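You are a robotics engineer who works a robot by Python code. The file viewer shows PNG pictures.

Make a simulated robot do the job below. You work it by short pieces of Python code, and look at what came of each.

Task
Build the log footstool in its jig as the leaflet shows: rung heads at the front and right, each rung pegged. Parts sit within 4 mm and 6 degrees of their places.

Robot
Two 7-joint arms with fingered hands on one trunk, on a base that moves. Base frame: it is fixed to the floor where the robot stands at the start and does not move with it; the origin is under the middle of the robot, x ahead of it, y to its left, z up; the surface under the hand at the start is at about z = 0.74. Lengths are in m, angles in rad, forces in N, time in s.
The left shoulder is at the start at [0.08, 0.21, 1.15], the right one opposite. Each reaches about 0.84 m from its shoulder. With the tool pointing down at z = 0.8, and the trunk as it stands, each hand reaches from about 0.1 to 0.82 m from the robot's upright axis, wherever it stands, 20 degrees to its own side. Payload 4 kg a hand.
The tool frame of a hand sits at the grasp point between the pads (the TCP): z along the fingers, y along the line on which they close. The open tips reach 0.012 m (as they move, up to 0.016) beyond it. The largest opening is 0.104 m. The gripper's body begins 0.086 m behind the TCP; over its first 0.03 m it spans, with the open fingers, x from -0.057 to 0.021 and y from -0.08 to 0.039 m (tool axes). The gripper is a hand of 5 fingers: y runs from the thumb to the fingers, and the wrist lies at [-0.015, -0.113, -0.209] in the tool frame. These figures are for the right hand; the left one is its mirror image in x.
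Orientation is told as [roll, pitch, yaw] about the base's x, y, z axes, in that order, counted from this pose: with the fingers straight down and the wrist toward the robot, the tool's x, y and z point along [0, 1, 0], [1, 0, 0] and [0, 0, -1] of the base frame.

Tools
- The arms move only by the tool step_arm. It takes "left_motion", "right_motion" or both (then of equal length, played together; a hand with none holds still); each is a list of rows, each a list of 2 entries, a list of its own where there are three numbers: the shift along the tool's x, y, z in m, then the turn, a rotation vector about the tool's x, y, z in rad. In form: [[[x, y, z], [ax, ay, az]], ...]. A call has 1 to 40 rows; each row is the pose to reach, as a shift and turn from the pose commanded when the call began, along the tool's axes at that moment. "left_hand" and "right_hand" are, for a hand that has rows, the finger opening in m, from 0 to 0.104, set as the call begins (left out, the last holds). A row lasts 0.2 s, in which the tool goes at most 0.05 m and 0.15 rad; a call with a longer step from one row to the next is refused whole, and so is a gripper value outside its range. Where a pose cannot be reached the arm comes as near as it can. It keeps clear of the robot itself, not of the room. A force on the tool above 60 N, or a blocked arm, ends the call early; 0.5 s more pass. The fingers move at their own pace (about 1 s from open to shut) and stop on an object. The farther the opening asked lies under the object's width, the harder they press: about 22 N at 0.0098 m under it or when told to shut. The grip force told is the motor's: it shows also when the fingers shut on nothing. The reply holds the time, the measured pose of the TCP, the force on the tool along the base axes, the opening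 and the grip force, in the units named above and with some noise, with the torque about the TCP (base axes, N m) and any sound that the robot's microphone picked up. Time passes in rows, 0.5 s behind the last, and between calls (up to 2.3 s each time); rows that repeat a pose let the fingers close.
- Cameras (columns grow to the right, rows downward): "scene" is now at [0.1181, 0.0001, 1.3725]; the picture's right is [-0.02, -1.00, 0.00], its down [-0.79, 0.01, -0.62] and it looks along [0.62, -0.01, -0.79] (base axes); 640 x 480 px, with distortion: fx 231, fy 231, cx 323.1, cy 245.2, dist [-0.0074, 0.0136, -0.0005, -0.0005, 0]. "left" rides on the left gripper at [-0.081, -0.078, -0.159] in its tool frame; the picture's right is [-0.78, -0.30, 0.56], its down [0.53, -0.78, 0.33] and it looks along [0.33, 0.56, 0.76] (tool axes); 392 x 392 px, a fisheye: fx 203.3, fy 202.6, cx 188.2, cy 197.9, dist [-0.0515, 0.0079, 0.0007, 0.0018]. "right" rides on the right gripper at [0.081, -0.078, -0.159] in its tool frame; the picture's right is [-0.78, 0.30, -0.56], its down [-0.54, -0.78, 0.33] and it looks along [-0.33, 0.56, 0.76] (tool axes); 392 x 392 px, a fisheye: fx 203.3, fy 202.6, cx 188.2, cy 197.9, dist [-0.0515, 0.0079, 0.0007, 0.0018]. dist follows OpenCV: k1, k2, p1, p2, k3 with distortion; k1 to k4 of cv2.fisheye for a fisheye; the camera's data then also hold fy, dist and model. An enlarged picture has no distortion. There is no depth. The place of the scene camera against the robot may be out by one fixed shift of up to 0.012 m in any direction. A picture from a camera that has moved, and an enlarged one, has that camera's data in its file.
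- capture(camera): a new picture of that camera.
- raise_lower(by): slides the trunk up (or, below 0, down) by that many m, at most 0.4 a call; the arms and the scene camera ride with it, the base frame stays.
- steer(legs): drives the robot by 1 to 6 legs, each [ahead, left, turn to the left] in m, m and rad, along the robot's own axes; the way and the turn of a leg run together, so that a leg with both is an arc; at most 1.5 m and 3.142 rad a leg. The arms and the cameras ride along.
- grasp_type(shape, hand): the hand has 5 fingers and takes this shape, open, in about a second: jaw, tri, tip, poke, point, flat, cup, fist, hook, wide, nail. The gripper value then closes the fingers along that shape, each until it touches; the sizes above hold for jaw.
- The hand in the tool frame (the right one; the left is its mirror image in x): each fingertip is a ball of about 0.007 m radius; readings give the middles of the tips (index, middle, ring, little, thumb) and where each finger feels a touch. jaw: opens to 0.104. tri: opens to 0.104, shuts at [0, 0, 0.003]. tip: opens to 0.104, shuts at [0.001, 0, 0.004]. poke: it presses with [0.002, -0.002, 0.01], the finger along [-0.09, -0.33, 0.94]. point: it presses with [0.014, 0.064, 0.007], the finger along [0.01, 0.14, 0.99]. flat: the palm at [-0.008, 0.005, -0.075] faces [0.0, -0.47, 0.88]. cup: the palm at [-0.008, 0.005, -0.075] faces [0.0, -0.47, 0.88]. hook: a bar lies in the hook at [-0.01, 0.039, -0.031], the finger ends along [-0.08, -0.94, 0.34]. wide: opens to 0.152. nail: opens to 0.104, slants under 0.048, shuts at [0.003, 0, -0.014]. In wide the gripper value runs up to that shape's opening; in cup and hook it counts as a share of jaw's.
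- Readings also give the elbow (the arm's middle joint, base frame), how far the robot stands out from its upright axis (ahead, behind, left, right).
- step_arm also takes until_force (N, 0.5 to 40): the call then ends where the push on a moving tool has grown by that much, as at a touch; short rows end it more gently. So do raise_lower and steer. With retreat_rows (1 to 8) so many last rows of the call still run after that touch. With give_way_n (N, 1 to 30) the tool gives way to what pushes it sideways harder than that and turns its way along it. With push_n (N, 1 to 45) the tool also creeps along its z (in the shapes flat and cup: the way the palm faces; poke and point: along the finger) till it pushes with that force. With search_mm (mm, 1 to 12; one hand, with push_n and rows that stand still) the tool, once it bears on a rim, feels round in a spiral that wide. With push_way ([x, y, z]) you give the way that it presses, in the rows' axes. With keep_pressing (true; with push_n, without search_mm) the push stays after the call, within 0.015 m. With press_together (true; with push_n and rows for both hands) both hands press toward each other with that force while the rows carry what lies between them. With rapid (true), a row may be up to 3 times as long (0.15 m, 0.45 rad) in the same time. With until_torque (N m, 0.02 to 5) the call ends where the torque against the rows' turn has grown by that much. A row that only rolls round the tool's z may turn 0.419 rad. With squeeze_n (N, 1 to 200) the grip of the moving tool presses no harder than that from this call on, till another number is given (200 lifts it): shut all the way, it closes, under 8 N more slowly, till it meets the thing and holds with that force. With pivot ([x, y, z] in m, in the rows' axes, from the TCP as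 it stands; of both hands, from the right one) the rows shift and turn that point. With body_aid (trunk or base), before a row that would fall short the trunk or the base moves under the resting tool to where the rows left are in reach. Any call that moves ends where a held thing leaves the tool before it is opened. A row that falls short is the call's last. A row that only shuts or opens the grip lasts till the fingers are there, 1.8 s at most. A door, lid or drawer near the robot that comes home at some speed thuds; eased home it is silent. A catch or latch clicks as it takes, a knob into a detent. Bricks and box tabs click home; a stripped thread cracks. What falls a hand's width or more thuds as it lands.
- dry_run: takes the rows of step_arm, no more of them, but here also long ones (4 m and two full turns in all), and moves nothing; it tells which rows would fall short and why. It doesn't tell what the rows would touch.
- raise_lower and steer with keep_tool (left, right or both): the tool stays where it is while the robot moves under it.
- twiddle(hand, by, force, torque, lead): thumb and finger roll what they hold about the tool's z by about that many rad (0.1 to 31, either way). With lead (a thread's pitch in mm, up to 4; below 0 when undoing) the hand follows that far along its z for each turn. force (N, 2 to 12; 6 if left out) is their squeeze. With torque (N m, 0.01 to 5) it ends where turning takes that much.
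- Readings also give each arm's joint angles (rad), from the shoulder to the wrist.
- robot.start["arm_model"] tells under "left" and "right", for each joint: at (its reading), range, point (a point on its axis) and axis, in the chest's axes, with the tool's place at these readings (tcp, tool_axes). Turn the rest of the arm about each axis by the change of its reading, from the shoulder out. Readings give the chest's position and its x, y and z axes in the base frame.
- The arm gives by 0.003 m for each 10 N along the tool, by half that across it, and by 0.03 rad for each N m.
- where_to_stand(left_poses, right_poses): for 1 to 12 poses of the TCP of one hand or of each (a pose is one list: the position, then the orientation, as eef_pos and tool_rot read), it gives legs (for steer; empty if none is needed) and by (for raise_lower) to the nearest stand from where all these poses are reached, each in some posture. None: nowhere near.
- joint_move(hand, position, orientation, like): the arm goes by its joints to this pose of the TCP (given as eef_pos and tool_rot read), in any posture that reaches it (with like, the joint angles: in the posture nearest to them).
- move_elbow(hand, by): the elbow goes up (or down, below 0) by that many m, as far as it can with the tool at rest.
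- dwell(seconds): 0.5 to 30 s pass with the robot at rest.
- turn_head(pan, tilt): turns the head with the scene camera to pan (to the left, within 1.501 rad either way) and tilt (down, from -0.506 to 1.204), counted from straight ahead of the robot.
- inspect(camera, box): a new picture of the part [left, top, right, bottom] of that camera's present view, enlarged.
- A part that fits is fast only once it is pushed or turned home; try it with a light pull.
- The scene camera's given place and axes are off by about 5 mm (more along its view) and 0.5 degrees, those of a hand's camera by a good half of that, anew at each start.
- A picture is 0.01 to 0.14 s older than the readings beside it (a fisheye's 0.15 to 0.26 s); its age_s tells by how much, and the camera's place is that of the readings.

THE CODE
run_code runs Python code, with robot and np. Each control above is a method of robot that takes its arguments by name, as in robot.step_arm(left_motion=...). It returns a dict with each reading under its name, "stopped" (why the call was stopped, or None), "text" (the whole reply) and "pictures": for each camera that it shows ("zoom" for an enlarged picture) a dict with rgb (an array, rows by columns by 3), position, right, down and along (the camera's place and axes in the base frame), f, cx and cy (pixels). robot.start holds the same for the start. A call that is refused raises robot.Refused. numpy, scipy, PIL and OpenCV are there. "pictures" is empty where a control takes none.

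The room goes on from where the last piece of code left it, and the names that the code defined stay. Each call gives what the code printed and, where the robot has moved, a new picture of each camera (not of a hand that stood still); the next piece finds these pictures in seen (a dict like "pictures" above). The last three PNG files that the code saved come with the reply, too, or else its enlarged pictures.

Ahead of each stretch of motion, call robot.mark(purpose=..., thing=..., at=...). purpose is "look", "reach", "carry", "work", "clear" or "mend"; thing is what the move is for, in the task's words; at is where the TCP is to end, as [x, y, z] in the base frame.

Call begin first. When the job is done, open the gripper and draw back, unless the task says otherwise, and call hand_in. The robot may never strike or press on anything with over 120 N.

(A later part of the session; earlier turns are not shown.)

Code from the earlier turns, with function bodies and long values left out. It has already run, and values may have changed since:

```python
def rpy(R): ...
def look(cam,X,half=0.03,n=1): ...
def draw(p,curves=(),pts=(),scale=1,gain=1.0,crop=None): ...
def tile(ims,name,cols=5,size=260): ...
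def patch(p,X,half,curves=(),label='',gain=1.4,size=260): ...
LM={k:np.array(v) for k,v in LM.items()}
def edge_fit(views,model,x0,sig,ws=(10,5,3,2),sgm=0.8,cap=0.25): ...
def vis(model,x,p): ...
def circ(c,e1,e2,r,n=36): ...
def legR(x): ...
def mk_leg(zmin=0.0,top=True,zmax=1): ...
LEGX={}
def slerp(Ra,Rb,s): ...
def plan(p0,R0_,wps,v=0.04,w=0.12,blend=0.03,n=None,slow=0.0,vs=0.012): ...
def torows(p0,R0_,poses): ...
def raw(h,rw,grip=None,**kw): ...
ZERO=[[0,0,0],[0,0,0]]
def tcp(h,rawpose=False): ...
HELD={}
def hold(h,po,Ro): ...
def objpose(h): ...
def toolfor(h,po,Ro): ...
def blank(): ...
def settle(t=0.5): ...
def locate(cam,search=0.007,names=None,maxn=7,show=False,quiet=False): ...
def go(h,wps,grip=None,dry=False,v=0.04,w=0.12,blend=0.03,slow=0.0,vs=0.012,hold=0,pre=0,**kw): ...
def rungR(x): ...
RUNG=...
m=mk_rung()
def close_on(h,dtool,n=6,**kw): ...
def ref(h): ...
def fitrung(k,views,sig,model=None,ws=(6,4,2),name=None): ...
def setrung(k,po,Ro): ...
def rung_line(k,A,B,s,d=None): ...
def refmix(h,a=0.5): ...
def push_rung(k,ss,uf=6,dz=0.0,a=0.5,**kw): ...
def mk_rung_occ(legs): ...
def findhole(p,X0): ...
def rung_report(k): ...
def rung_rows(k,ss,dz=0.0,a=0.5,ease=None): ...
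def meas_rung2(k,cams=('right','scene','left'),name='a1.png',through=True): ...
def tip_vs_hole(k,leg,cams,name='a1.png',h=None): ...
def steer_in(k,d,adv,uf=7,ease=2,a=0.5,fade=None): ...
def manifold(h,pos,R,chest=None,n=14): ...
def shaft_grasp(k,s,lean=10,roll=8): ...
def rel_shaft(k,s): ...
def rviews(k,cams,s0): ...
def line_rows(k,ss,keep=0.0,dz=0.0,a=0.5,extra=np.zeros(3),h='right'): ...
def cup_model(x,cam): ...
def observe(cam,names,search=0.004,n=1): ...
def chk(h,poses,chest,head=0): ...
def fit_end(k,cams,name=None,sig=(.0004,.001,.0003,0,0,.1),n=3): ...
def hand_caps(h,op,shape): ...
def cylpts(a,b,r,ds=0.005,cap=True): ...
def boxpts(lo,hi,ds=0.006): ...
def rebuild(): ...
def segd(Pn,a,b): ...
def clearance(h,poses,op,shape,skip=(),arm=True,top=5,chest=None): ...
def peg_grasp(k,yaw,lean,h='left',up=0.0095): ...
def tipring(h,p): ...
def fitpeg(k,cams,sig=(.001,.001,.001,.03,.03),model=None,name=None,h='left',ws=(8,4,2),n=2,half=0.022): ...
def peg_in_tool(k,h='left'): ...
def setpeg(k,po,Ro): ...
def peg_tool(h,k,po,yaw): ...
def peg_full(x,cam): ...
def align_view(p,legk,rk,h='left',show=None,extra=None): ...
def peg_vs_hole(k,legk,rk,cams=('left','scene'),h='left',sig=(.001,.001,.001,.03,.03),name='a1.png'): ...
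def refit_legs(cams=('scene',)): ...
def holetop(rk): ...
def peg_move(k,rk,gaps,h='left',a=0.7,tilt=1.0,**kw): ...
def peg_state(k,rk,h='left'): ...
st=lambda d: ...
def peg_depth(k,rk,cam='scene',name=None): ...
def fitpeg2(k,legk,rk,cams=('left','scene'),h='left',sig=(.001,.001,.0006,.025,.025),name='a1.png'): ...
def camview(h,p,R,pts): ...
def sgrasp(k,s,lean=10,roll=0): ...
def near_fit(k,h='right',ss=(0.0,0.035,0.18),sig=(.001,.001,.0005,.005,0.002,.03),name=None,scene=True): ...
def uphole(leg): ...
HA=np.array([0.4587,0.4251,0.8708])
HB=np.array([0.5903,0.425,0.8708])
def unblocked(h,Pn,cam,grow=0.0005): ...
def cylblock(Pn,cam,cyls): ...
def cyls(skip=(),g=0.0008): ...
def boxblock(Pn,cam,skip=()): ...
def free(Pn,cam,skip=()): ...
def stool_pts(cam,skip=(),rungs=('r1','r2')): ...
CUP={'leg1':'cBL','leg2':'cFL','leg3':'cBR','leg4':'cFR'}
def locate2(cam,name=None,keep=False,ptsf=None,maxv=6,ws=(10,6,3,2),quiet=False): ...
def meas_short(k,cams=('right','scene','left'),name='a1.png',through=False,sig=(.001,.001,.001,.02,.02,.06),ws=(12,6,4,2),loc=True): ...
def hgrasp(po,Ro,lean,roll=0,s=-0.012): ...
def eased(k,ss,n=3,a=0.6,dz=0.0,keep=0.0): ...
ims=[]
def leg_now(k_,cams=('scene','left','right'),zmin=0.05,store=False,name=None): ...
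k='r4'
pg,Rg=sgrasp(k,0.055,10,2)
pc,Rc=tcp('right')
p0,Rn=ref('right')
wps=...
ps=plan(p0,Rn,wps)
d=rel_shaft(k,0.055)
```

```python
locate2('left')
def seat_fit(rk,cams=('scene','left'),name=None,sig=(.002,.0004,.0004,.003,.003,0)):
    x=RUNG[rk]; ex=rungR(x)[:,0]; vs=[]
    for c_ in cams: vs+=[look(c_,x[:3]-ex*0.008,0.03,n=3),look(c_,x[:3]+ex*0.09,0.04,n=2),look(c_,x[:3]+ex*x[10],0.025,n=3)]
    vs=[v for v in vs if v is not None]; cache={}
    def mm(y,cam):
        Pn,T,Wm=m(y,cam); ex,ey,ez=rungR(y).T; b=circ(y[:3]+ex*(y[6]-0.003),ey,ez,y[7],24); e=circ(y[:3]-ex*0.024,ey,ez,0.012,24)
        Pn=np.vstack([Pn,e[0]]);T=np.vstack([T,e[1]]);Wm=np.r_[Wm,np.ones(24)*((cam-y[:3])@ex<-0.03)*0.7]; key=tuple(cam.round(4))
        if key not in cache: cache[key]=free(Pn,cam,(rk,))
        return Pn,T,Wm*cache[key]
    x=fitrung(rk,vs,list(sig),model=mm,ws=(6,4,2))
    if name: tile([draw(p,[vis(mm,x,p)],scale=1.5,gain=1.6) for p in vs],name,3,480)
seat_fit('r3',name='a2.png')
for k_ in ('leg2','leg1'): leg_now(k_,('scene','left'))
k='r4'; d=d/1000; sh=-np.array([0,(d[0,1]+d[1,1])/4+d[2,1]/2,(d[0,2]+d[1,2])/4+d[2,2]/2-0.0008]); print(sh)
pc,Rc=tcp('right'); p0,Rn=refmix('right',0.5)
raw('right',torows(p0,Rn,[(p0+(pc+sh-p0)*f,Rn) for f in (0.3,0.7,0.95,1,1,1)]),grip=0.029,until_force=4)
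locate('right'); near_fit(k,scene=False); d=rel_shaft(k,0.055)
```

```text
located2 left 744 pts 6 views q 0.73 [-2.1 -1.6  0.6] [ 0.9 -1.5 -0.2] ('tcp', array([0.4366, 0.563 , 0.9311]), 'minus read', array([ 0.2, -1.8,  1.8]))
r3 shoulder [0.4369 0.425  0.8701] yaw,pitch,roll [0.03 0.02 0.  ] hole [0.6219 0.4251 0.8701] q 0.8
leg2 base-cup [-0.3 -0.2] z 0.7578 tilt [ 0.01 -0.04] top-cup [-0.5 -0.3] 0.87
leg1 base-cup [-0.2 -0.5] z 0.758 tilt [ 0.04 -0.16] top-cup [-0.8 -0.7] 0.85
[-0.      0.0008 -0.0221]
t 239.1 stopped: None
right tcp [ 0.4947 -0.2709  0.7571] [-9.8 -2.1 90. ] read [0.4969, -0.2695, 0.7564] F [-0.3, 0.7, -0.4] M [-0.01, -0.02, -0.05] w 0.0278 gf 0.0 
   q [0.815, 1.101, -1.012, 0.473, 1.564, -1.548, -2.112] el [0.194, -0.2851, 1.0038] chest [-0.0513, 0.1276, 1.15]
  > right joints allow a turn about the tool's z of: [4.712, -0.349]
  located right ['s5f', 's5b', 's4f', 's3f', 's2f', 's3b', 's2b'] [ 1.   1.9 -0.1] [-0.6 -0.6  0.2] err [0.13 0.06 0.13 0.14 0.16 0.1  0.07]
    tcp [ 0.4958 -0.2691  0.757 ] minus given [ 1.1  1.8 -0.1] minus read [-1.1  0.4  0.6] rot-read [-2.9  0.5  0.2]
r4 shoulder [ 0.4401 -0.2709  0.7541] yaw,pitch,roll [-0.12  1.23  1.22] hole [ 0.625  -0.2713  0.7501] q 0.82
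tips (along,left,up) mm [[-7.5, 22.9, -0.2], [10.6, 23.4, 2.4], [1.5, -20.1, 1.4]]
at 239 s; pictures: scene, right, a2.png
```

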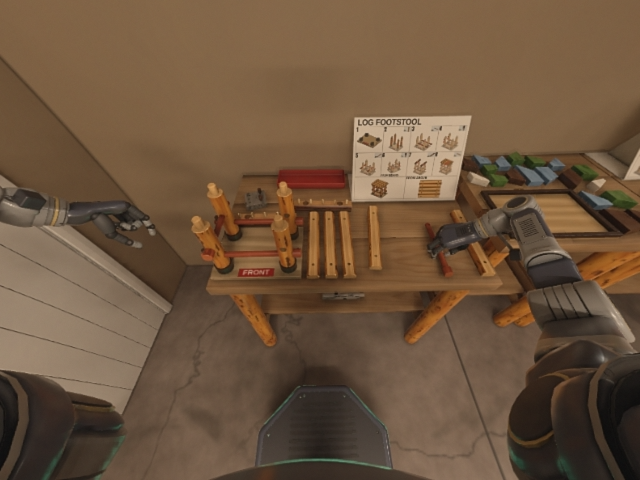

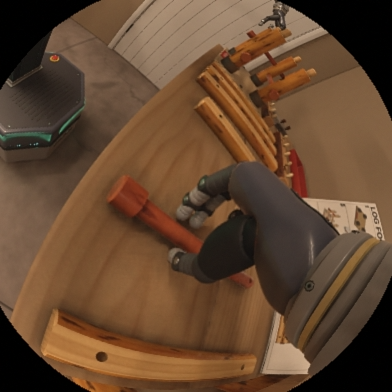

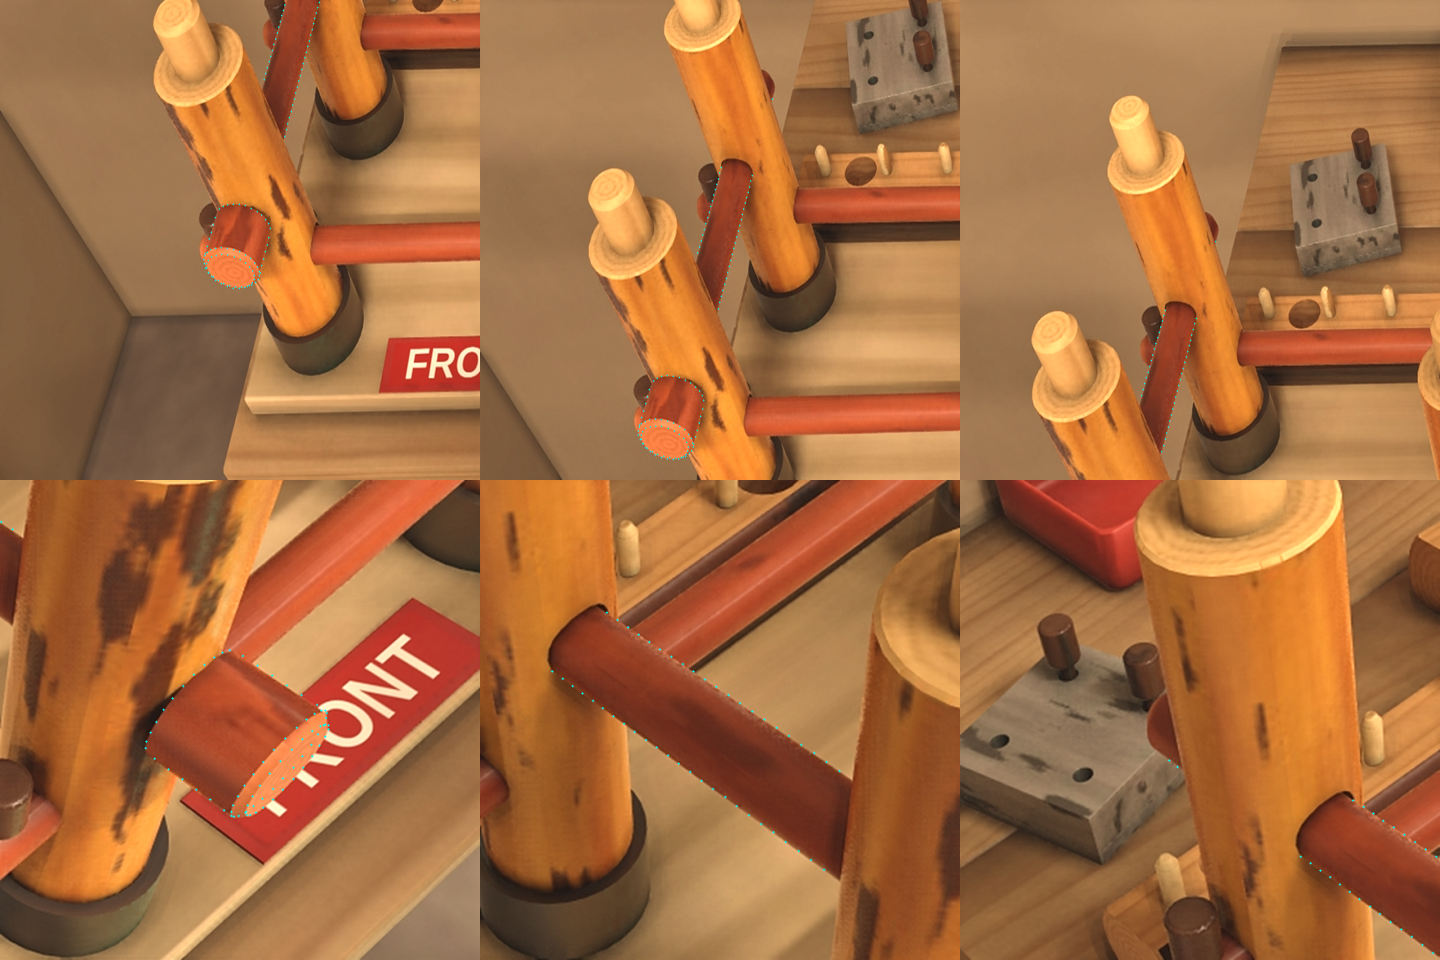

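```python
close_on('right',[0,-0.0012,0.0007],n=4)
locate('right'); locate('scene',quiet=True); near_fit(k,sig=(.001,.001,.0005,.02,0.01,.1)); d=rel_shaft(k,0.055)
HA=np.array([0.4587,0.2259,0.8708]); HB=np.array([0.5906,0.226,0.8708])
x=RUNG[k].copy(); x[4]+=0.012; hold('right',x[:3]+[0,0,0.0006],rungR(x))
pt,Rt_=toolfor('right',*rung_line(k,HA,HB,-0.012)); pc,Rc=tcp('right'); print(pt,np.degrees(rpy(Rt_)))
wps=[(pc+[0,0.002,0.06],Rc),(np.array([0.31,0.02,0.87]),Rt_),(pt+[-0.022,-0.05,0],Rt_),(pt,Rt_)]
p0,Rn=ref('right'); ps=plan(p0,Rn,wps); rebuild(); clearance('right',ps[2:],0.0125,'tri',skip=(k,'table'))
print(np.array([p+R@(HELD['right'][0]+HELD['right'][1]@[0.195,0,0]) for p,R in ps])[-8:].round(3))
go('right',wps,dry=True)
blank()
```

```text
t 240.3 stopped: None
right tcp [ 0.4954 -0.2727  0.7557] [-9.8 -2.1 90. ] read [0.4966, -0.2704, 0.7559] F [0.4, -0.3, 0.2] M [-0.02, 0.01, -0.02] w 0.0108 gf 21.4 
   q [0.812, 1.103, -1.011, 0.463, 1.566, -1.548, -2.119] el [0.194, -0.2851, 1.0038] chest [-0.0511, 0.1275, 1.15]
  > right_touch: [[0.0088, 0.0073, 0.0035], [-0.0098, 0.0085, 0.0028], -, -, [0.0003, -0.0101, 0.0033]]
  > right joints allow a turn about the tool's z of: [4.712, -0.349]
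  located right ['s5f', 's5b', 's4f', 's3f', 's2f', 's3b', 's1f'] [0.3 2.5 0.9] [-0.6  0.2  0.3] err [0.11 0.09 0.02 0.06 0.07 0.03 0.09]
    tcp [ 0.4957 -0.2702  0.7565] minus given [0.3 2.5 0.8] minus read [-0.9  0.2  0.6] rot-read [-3.3  0.4 -0.3]
r4 shoulder [ 0.4404 -0.2733  0.7538] yaw,pitch,roll [1.5  1.23 7.13] hole [ 0.6253 -0.2684  0.7498] q 0.83
tips (along,left,up) mm [[-7.2, 12.9, -0.8], [10.4, 13.6, 2.0], [0.6, -13.2, 0.9]]
[0.2851 0.2278 0.8745] [-11.9273   5.0323  88.6022]
clear: [('leg4', 111, 'curl3', 15), ('r2', 153, 'tip1', 15), ('r3', 176, 'curl3', 15), ('leg2', 184, 'curl3', 15), ('pBL', 238, 'curl3', 15)] of 16 ('q', array([ 0.13,  0.86, -1.24,  1.88,  0.79, -1.45, -0.17]), 'el', array([ 0.25, -0.13,  0.95]))
[[0.452 0.016 0.865]
 [0.439 0.053 0.867]
 [0.428 0.091 0.868]
 [0.417 0.129 0.869]
 [0.406 0.167 0.871]
 [0.413 0.199 0.871]
 [0.421 0.218 0.871]
 [0.425 0.226 0.871]]
18 rows; every row is in reach
at 240 s; pictures: scene, right, a1.png
```

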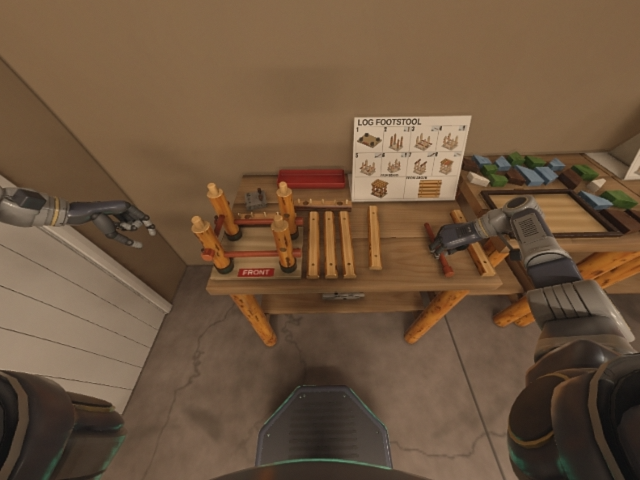

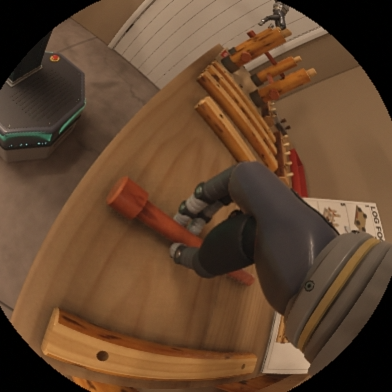

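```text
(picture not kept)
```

```python
x=RUNG[k].copy(); x[4]+=0.012; x[5]=0.05; hold('right',x[:3]+[0,0,0.0006],rungR(x))
pt,Rt_=toolfor('right',*rung_line(k,HA,HB,-0.012))
wps=[(pc+[0,0.002,0.06],Rc),(np.array([0.31,0.02,0.87]),Rt_),(pt+[-0.022,-0.05,0],Rt_),(pt,Rt_)]
robot.mark(purpose='carry',thing='second short rung',at=list(map(float,pt)))
go('right',wps,hold=2,slow=0.015)
x=meas_short(k)
```

```text
t 245.2 stopped: None
right tcp [0.2844 0.2243 0.8771] [-11.7   0.4  88.4] read [0.2864, 0.227, 0.8755] F [-0.4, 0.5, -0.2] M [0.0, 0.03, 0.02] w 0.009 gf 21.8 
   q [0.22, 0.806, -1.264, 1.937, 0.787, -1.377, -0.206] el [0.2303, -0.1456, 0.9399] chest [-0.0509, 0.1285, 1.1504]
  > right_touch: [[0.009, 0.007, 0.0046], [-0.0078, 0.0071, 0.0041], -, -, [-0.0001, -0.0102, 0.0035]]
  > right joints allow a turn about the tool's z of: [1.571, -3.142]
  located2 right 323 pts 3 views q 0.65 [ 1.   2.9 -0.9] [-2.7 -1.9  1.3] ('tcp', array([0.2856, 0.227 , 0.8762]), 'minus read', array([-0.8, -0. ,  0.7]))
  located2 left 743 pts 6 views q 0.74 [-0.5 -2.2  1.2] [ 1.9 -1.4 -0.1] ('tcp', array([0.4365, 0.5636, 0.9307]), 'minus read', array([-1.9, -1.4,  0.7]))
r4 shoulder [0.2282 0.224  0.8789] yaw,pitch,roll [-0.38  0.7  -5.89] hole [0.4131 0.2228 0.8767] q 0.49
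tip past face mm -13.8 tip off [ 0.  -3.1  5.8] shoulder off [ 0.  -1.7  8.1] at first hole [ 0.  -3.4  5.3] tracking (array([ 0.6,  0.1, -0.3]), array([ 0.1,  0.8, -4. ]))
at 245 s; pictures: scene, right, a1.png
```

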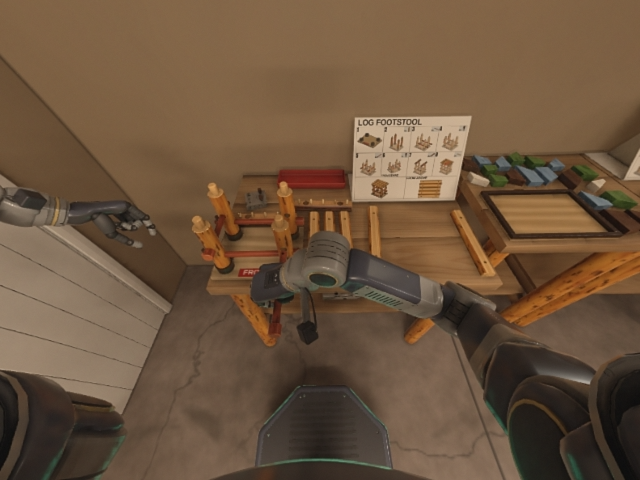

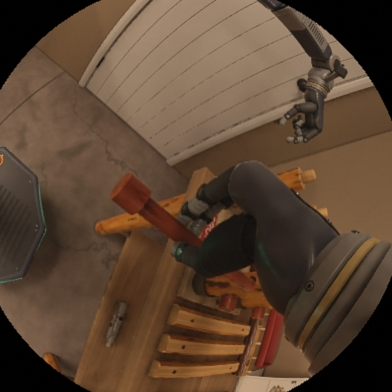

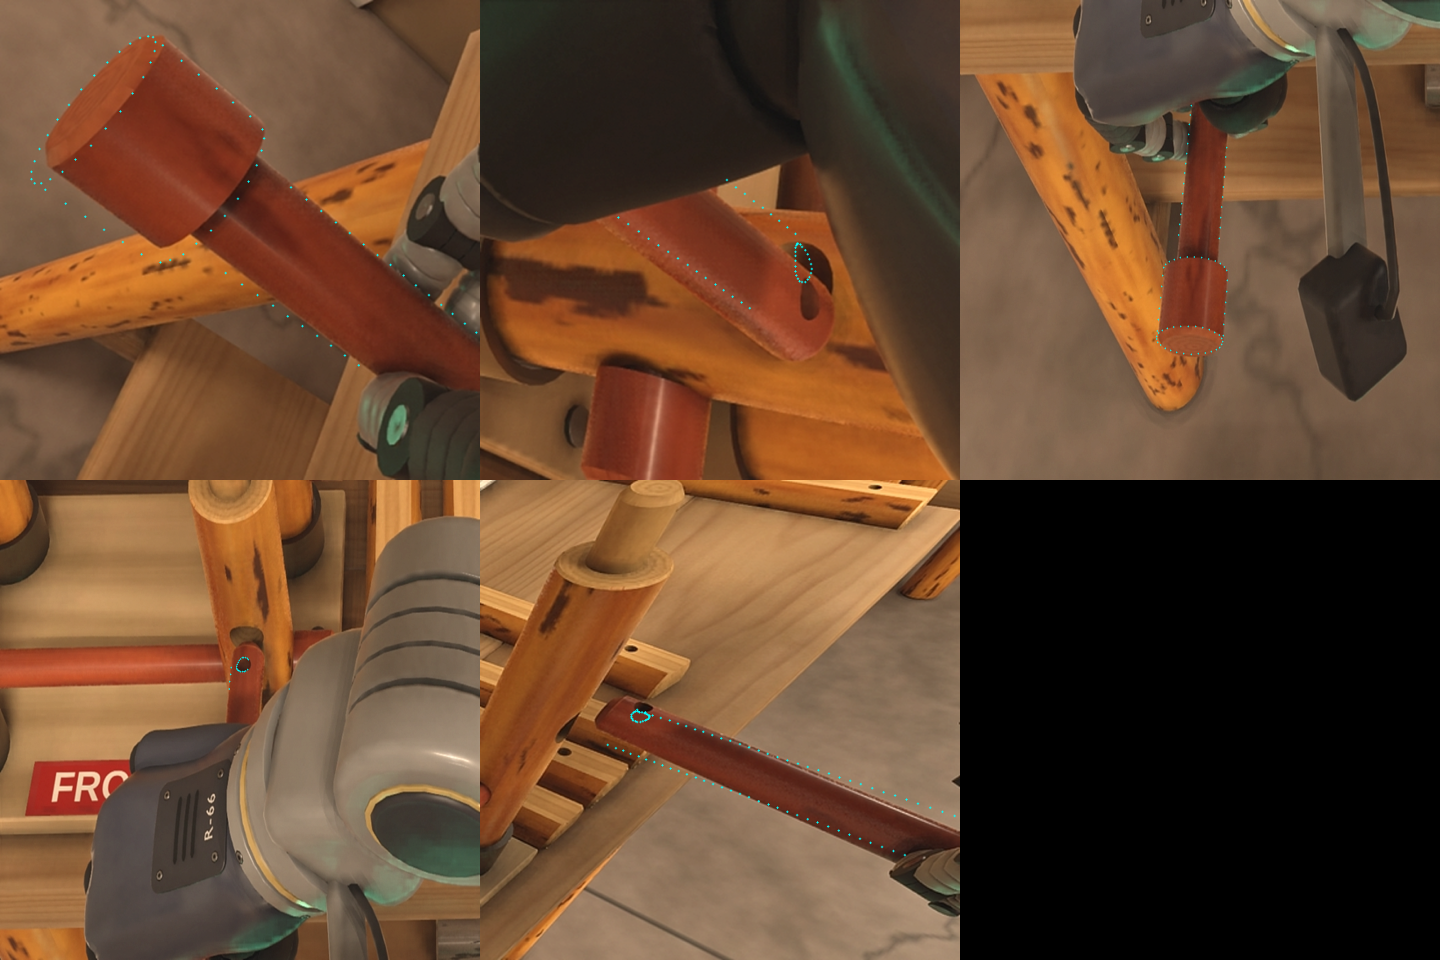

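```python
locate('right')
def multi_fit(k,cams=('right','scene','left'),yaws=(-3,-1.5,0,1.5,3),pitches=(-1.5,0,1.5),about=0.056,name='a1.png',roll=None):
    po,Ro=objpose('right'); setrung(k,po,Ro); x0=RUNG[k].copy(); ex=rungR(x0)[:,0]; vs=[]
    for c_ in cams: vs+=[look(c_,x0[:3]+ex*0.012,0.04,n=2),look(c_,x0[:3]+ex*0.165,0.035,n=2)]
    vs=[v for v in vs if v is not None]; cache={}
    def mm(y,cam):
        Pn,T,Wm=m(y,cam); key=tuple(cam.round(4))
        if key not in cache: cache[key]=free(Pn,cam,(k,))
        return Pn,T,Wm*cache[key]
    for v in vs: mm(x0,v['position'])
    best=(-1,None)
    for a in yaws:
        for b in pitches:
            y=x0.copy(); y[3]+=np.radians(a); y[4]+=np.radians(b); y[:3]=x0[:3]+ex*about-rungR(y)[:,0]*about
            y,q=edge_fit(vs,mm,y,[.001,.001,.001,.02,.02,.08]+[0]*6,ws=(8,4,2))
            if q>best[0]: best=(q,y)
    RUNG[k]=best[1]; x=fitrung(k,vs,[.001,.001,.001,.02,.02,.08],model=mm,ws=(5,3,2))
    if name: tile([draw(p,[vis(mm,x,p)],scale=1.5,gain=1.4) for p in vs],name,3,480)
    rung_report(k); return x
x=multi_fit(k,yaws=(-4,-2.5,-1),pitches=(-1.5,0))
```

```text
located right ['s1f', 's2f', 's3f', 's1b', 's2b', 's3b', 'b2R'] [ 1.5  2.7 -0.2] [-2.2 -0.2  1.7] err [0.02 0.04 0.07 0.07 0.11 0.06 0.09]
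    tcp [0.2857 0.2269 0.8767] minus given [ 1.4  2.6 -0.4] minus read [-0.7 -0.1  1.2] rot-read [1.2 1.2 1.9]
r4 shoulder [0.2315 0.2295 0.8722] yaw,pitch,roll [-3.8  -1.74 -1.73] hole [0.416  0.2173 0.8778] q 0.68
tip past face mm -10.9 tip off [ 0.  -9.2  7.3] shoulder off [-0.   3.8  1.4] at first hole [  0.  -11.4   8.3] tracking (array([ 0.6,  0.1, -0.3]), array([ 0.1,  0.8, -4. ]))
at 245 s; pictures: scene, a1.png
```

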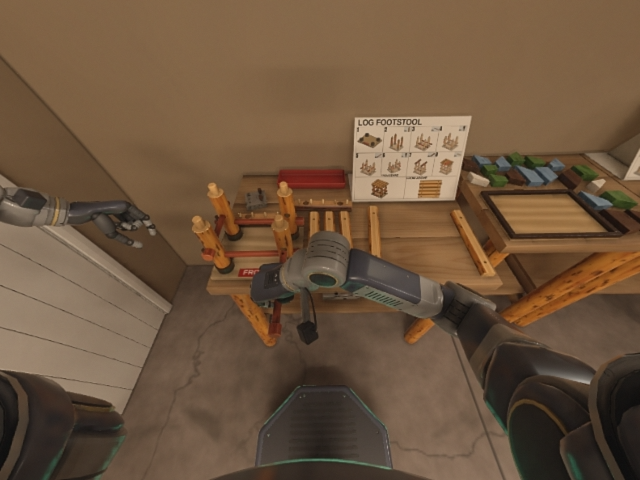

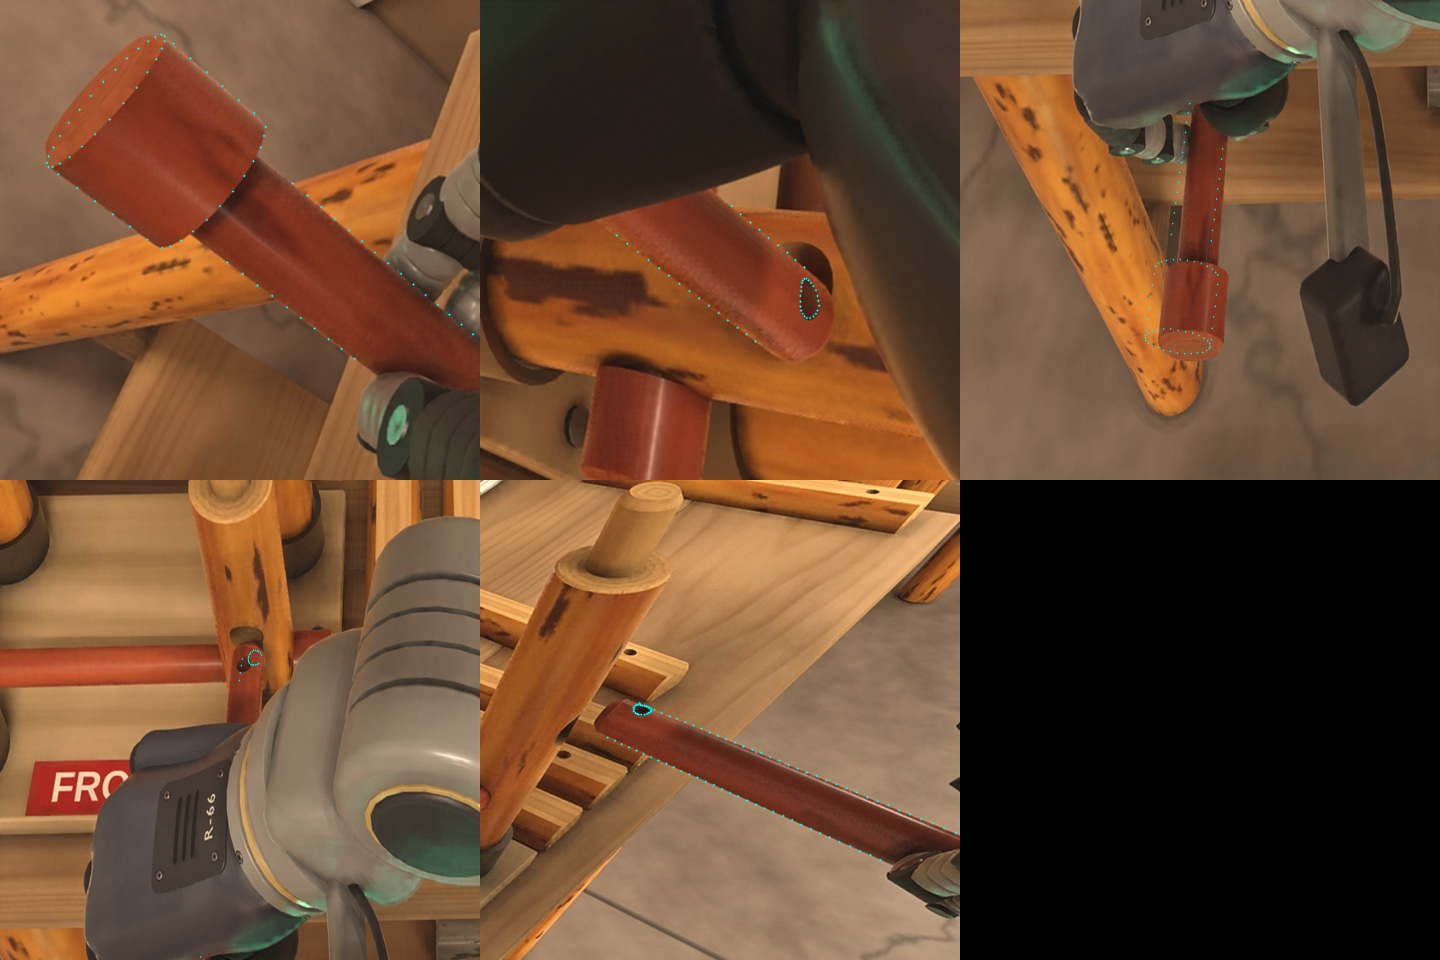

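```python
print({c_:robot.capture(camera=c_)['pictures'][c_].get('age_s') for c_ in ('scene','left','right')})
r=settle(0.5); print(r['right_gripper_width'],r.get('right_touch'),r['right_fingertips'],r['right_joint angles'])
locate('scene'); locate('right'); locate2('left')
x=multi_fit(k,yaws=(-4,-2.5,-1,0.5),pitches=(-1.5,0))
```

```text
{'scene': 0.052, 'left': 0.212, 'right': 0.236}
t 245.7 L [0.4384, 0.565, 0.93] [0.4, -0.8, -0.2] R [0.2863, 0.2271, 0.8755] [-0.7, -0.8, -1.1]
0.0088 [[0.0085, 0.0069, 0.0036], [-0.0088, 0.0082, 0.0035], None, None, [-0.0008, -0.01, 0.0034]] [[0.01, 0.0112, 0.0043], [-0.0073, 0.013, 0.0037], [-0.0244, -0.0036, -0.0655], [-0.0369, -0.0061, -0.0704], [-0.001, -0.0143, 0.0031]] [0.22, 0.806, -1.264, 1.937, 0.787, -1.377, -0.206]
  located scene ['cFL', 'cBL', 's1b', 's2b', 's3b', 's5f', 'b1L'] [-0.4  0.5 -0.4] [-0.4 -0.6 -0.2] err [0.1  0.13 0.08 0.02 0.12 0.05 0.03]
  located right ['s1f', 's2f', 's3f', 's1b', 's2b', 's3b', 'b2L'] [ 1.3  1.3 -0.5] [-1.7  0.7  2.1] err [0.02 0.04 0.05 0.18 0.1  0.05 0.24]
    tcp [0.2853 0.2256 0.8764] minus given [ 1.   1.3 -0.7] minus read [-1.  -1.5  0.9] rot-read [1.4 2.  0.8]
  located2 left 743 pts 6 views q 0.75 [-0.4 -2.2  1.1] [ 1.8 -1.4 -0.1] ('tcp', array([0.4365, 0.5636, 0.9307]), 'minus read', array([-1.9, -1.4,  0.7]))
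r4 shoulder [0.2293 0.2215 0.8732] yaw,pitch,roll [ 2.7   1.32 22.96] hole [0.4141 0.2302 0.8689] q 0.45
tip past face mm -12.8 tip off [-0.   4.8 -2.1] shoulder off [ 0.  -4.2  2.4] at first hole [-0.   6.4 -2.9] tracking (array([ 0.5,  0.1, -0.4]), array([ 0.3,  0.4, -1.9]))
at 246 s; pictures: scene, a1.png
```

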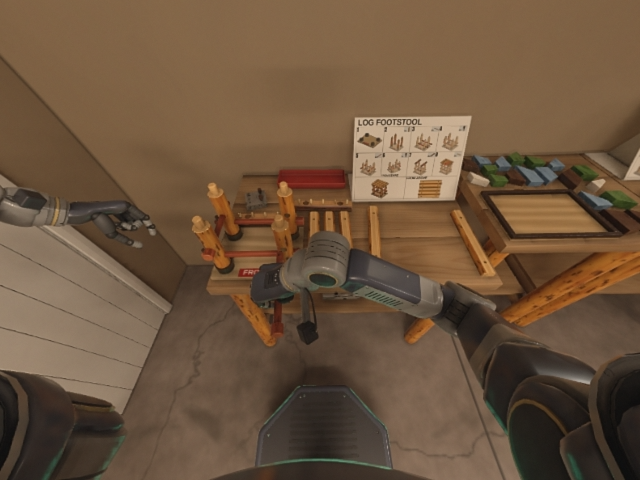

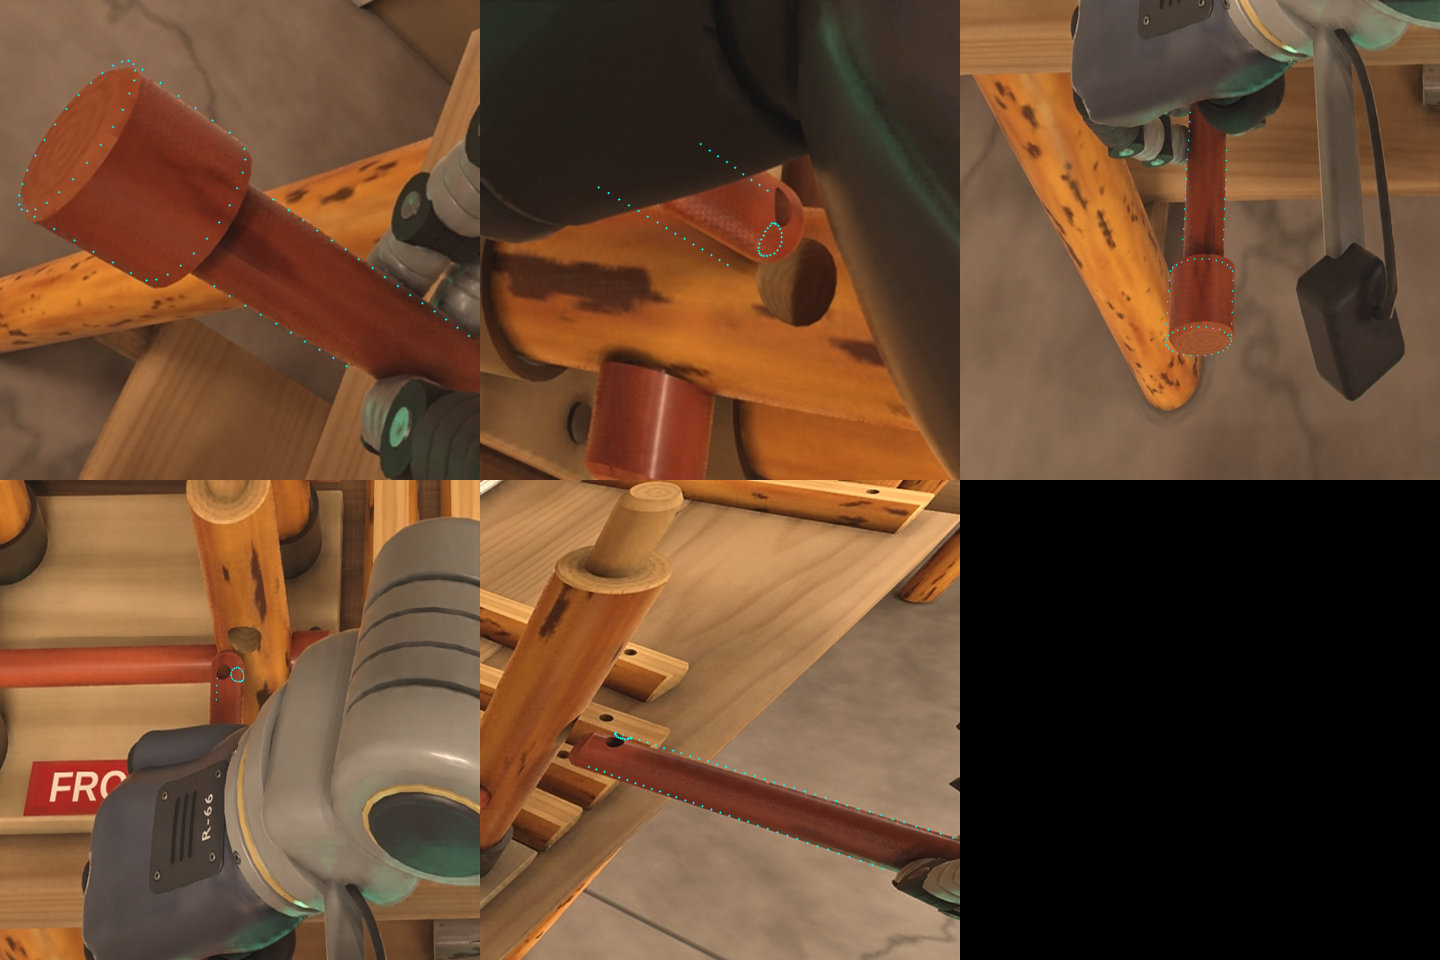

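```python
def snap(X,half=0.03,cams=('right','scene')): return [patch(look(c_,X,half),X,half,gain=1.5,size=300) for c_ in cams]
robot.mark(purpose='mend',thing='second short rung swinging in the grip',at=list(map(float,tcp('right')[0])))
r=raw('right',[ZERO]*4,squeeze_n=12); print(r['right_fingertips'])
X=HA+[-0.035,0,0]; ims=snap(X)
for i in range(2):
    r=settle(0.5+0.07*i); print(r['right_gripper_width'],r['right_grasp_force'],r['right_fingertips']); ims+=snap(X)
tile(ims,'a1.png',6,300)
```

```text
t 246.8 stopped: None
right tcp [0.2843 0.2243 0.8771] [-11.7   0.4  88.4] read [0.2863, 0.227, 0.8756] F [0.1, -0.1, 0.2] M [-0.01, 0.05, 0.01] w 0.0098 gf 12.7 
   q [0.22, 0.806, -1.264, 1.937, 0.787, -1.377, -0.206] el [0.2303, -0.1456, 0.9399] chest [-0.0509, 0.1285, 1.1504]
  > right_touch: [[0.0086, 0.0066, 0.0033], [-0.0094, 0.0078, 0.0038], -, -, [0.0, -0.0101, 0.0035]]
  > right joints allow a turn about the tool's z of: [1.571, -3.142]
[[0.0089, 0.0113, 0.0058], [-0.009, 0.0122, 0.0041], [-0.0244, -0.0036, -0.0655], [-0.0369, -0.0061, -0.0704], [0.0003, -0.0149, 0.0031]]
t 247.3 L [0.4384, 0.565, 0.93] [0.2, 0.7, -0.4] R [0.2863, 0.227, 0.8755] [0.4, 0.3, 0.2]
0.0095 12.3 [[0.0089, 0.0113, 0.0058], [-0.009, 0.0122, 0.0041], [-0.0244, -0.0036, -0.0655], [-0.0369, -0.0061, -0.0704], [0.0003, -0.0149, 0.0031]]
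t 247.9 L [0.4384, 0.565, 0.93] [-0.2, 0.3, 1.2] R [0.2863, 0.227, 0.8756] [0.1, 0.1, -0.6]
0.0095 12.6 [[0.0089, 0.0113, 0.0058], [-0.009, 0.0122, 0.0041], [-0.0244, -0.0036, -0.0655], [-0.0369, -0.0061, -0.0704], [0.0003, -0.0149, 0.0031]]
at 248 s; pictures: scene, a1.png
```

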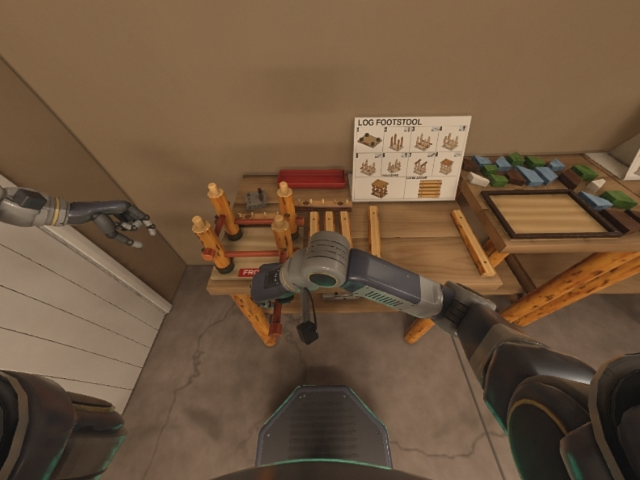

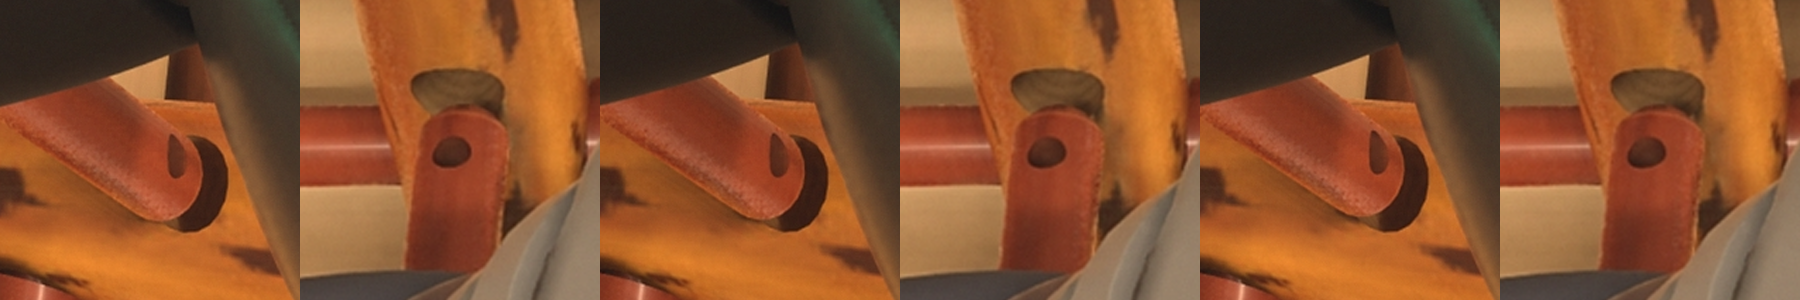

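```python
locate('scene',quiet=True); locate('right'); locate2('left')
x=multi_fit(k,yaws=(-1.5,0),pitches=(-1,0))
```

```text
located right ['s1f', 's2f', 's3f', 's1b', 's2b', 's3b', 'b2L'] [ 1.2  1.2 -0.5] [-2.   0.4  2.5] err [0.03 0.06 0.03 0.23 0.08 0.06 0.21]
    tcp [0.2854 0.2256 0.8763] minus given [ 1.   1.2 -0.7] minus read [-0.9 -1.4  0.7] rot-read [1.1 1.6 3.1]
  located2 left 743 pts 6 views q 0.74 [-0.4 -2.2  1.2] [ 1.8 -1.3 -0. ] ('tcp', array([0.4365, 0.5636, 0.9307]), 'minus read', array([-1.9, -1.4,  0.7]))
r4 shoulder [0.2305 0.2238 0.8729] yaw,pitch,roll [ 0.23  0.22 -2.91] hole [0.4155 0.2245 0.8721] q 0.82
tip past face mm -11.4 tip off [ 0.  -1.3  1.3] shoulder off [ 0.  -2.   2.1] at first hole [ 0.  -1.2  1.2] tracking (array([ 0.5,  0.1, -0.2]), array([-0.2,  1. , -3.9]))
at 248 s; pictures: scene, a1.png
```

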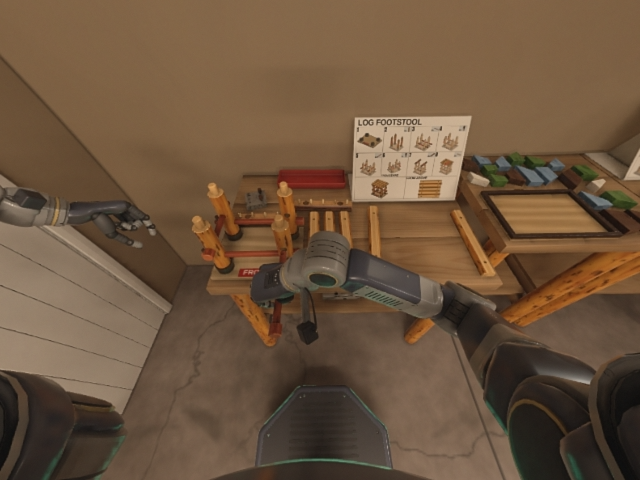

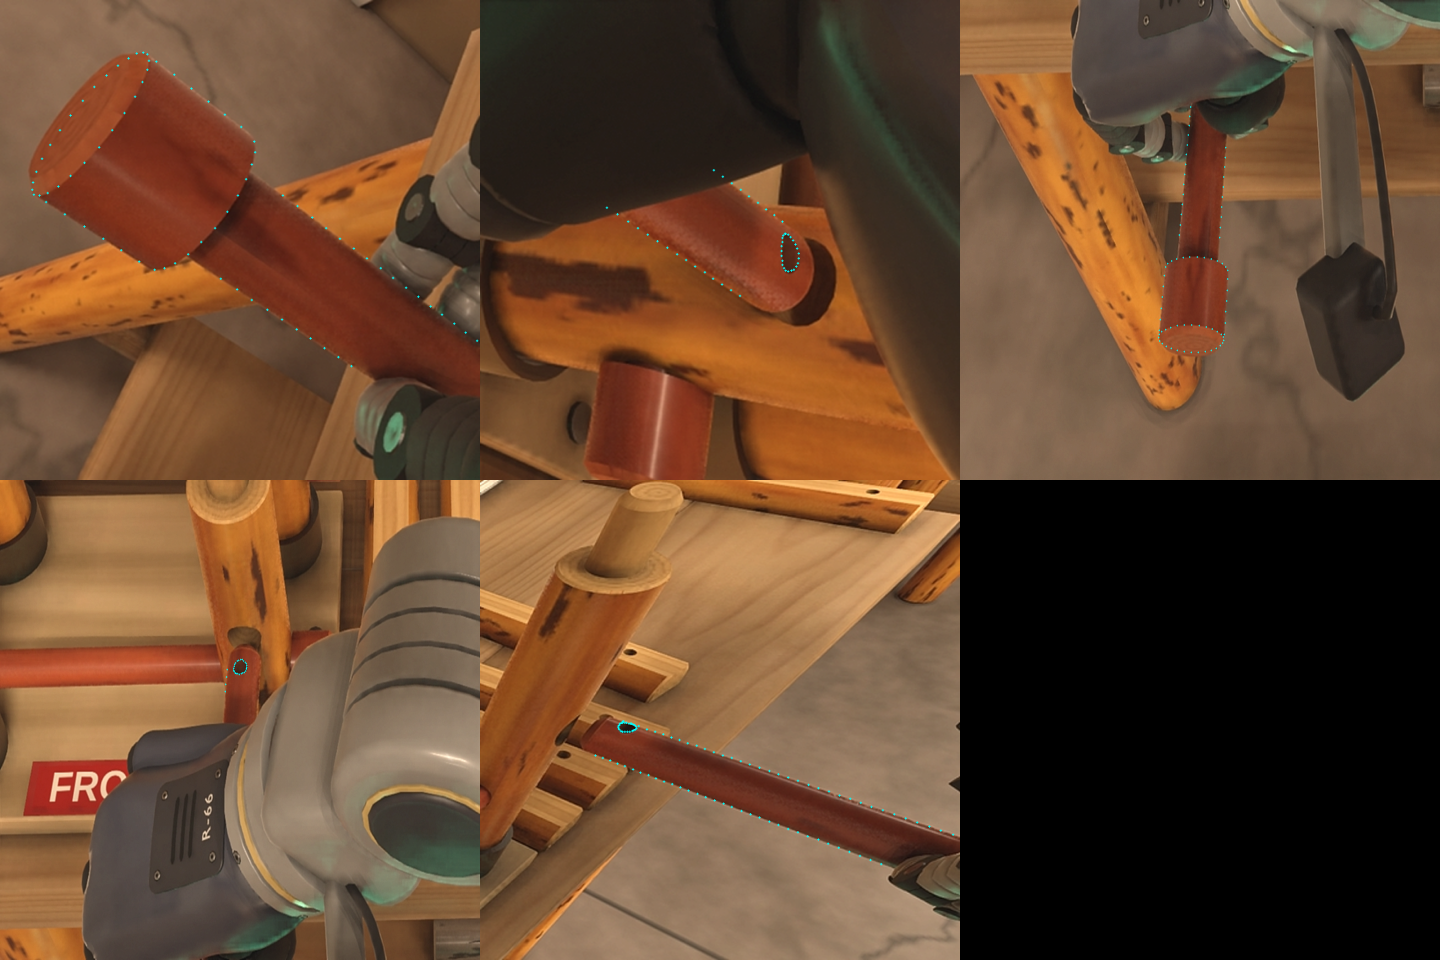

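```python
hold('right',RUNG[k][:3],rungR(RUNG[k]))
robot.mark(purpose='work',thing='second short rung through the right legs',at=[0.381,0.226,0.873])
raw('right',eased(k,[-0.009,-0.006,-0.003,0.0]+list(np.arange(0.004,0.0841,0.005))+[0.084],n=2),until_force=6)
x=meas_short(k,ws=(8,4,2))
```

```text
t 252.6 stopped: None
right tcp [0.3785 0.2264 0.8741] [-11.8  -2.5  88.2] read [0.3802, 0.2285, 0.8731] F [0.4, 0.1, 0.4] M [0.01, -0.02, 0.04] w 0.0095 gf 11.9 
   q [0.222, 0.897, -1.157, 1.649, 0.97, -1.23, -0.459] el [0.2449, -0.1492, 0.9591] chest [-0.0506, 0.1285, 1.1506]
  > right_touch: [[0.0085, 0.0069, 0.0049], [-0.0089, 0.0065, 0.0047], -, -, [-0.0005, -0.01, 0.0023]]
  > right joints allow a turn about the tool's z of: [4.014, -2.793]
  located2 right 462 pts 5 views q 0.66 [0.6 3.  0.5] [-4.1  1.  -1.7] ('tcp', array([0.3791, 0.2286, 0.8742]), 'minus read', array([-1.1,  0.1,  1.1]))
  located2 left 743 pts 6 views q 0.74 [-0.3 -2.2  1.1] [ 2.  -1.4 -0.2] ('tcp', array([0.4366, 0.5636, 0.9306]), 'minus read', array([-1.8, -1.4,  0.7]))
r4 shoulder [0.324  0.2269 0.871 ] yaw,pitch,roll [-0.15  0.21 -2.59] hole [0.509  0.2264 0.8703] q 0.67
tip past face mm 82.1 tip off [-0.   0.4 -0.5] shoulder off [-0.   1.1  0.2] at first hole [-0.   0.6 -0.3] tracking (array([-1.3,  0. , -1. ]), array([ 1.3,  1.3, -1.6]))
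at 253 s; pictures: scene, right, a1.png
```

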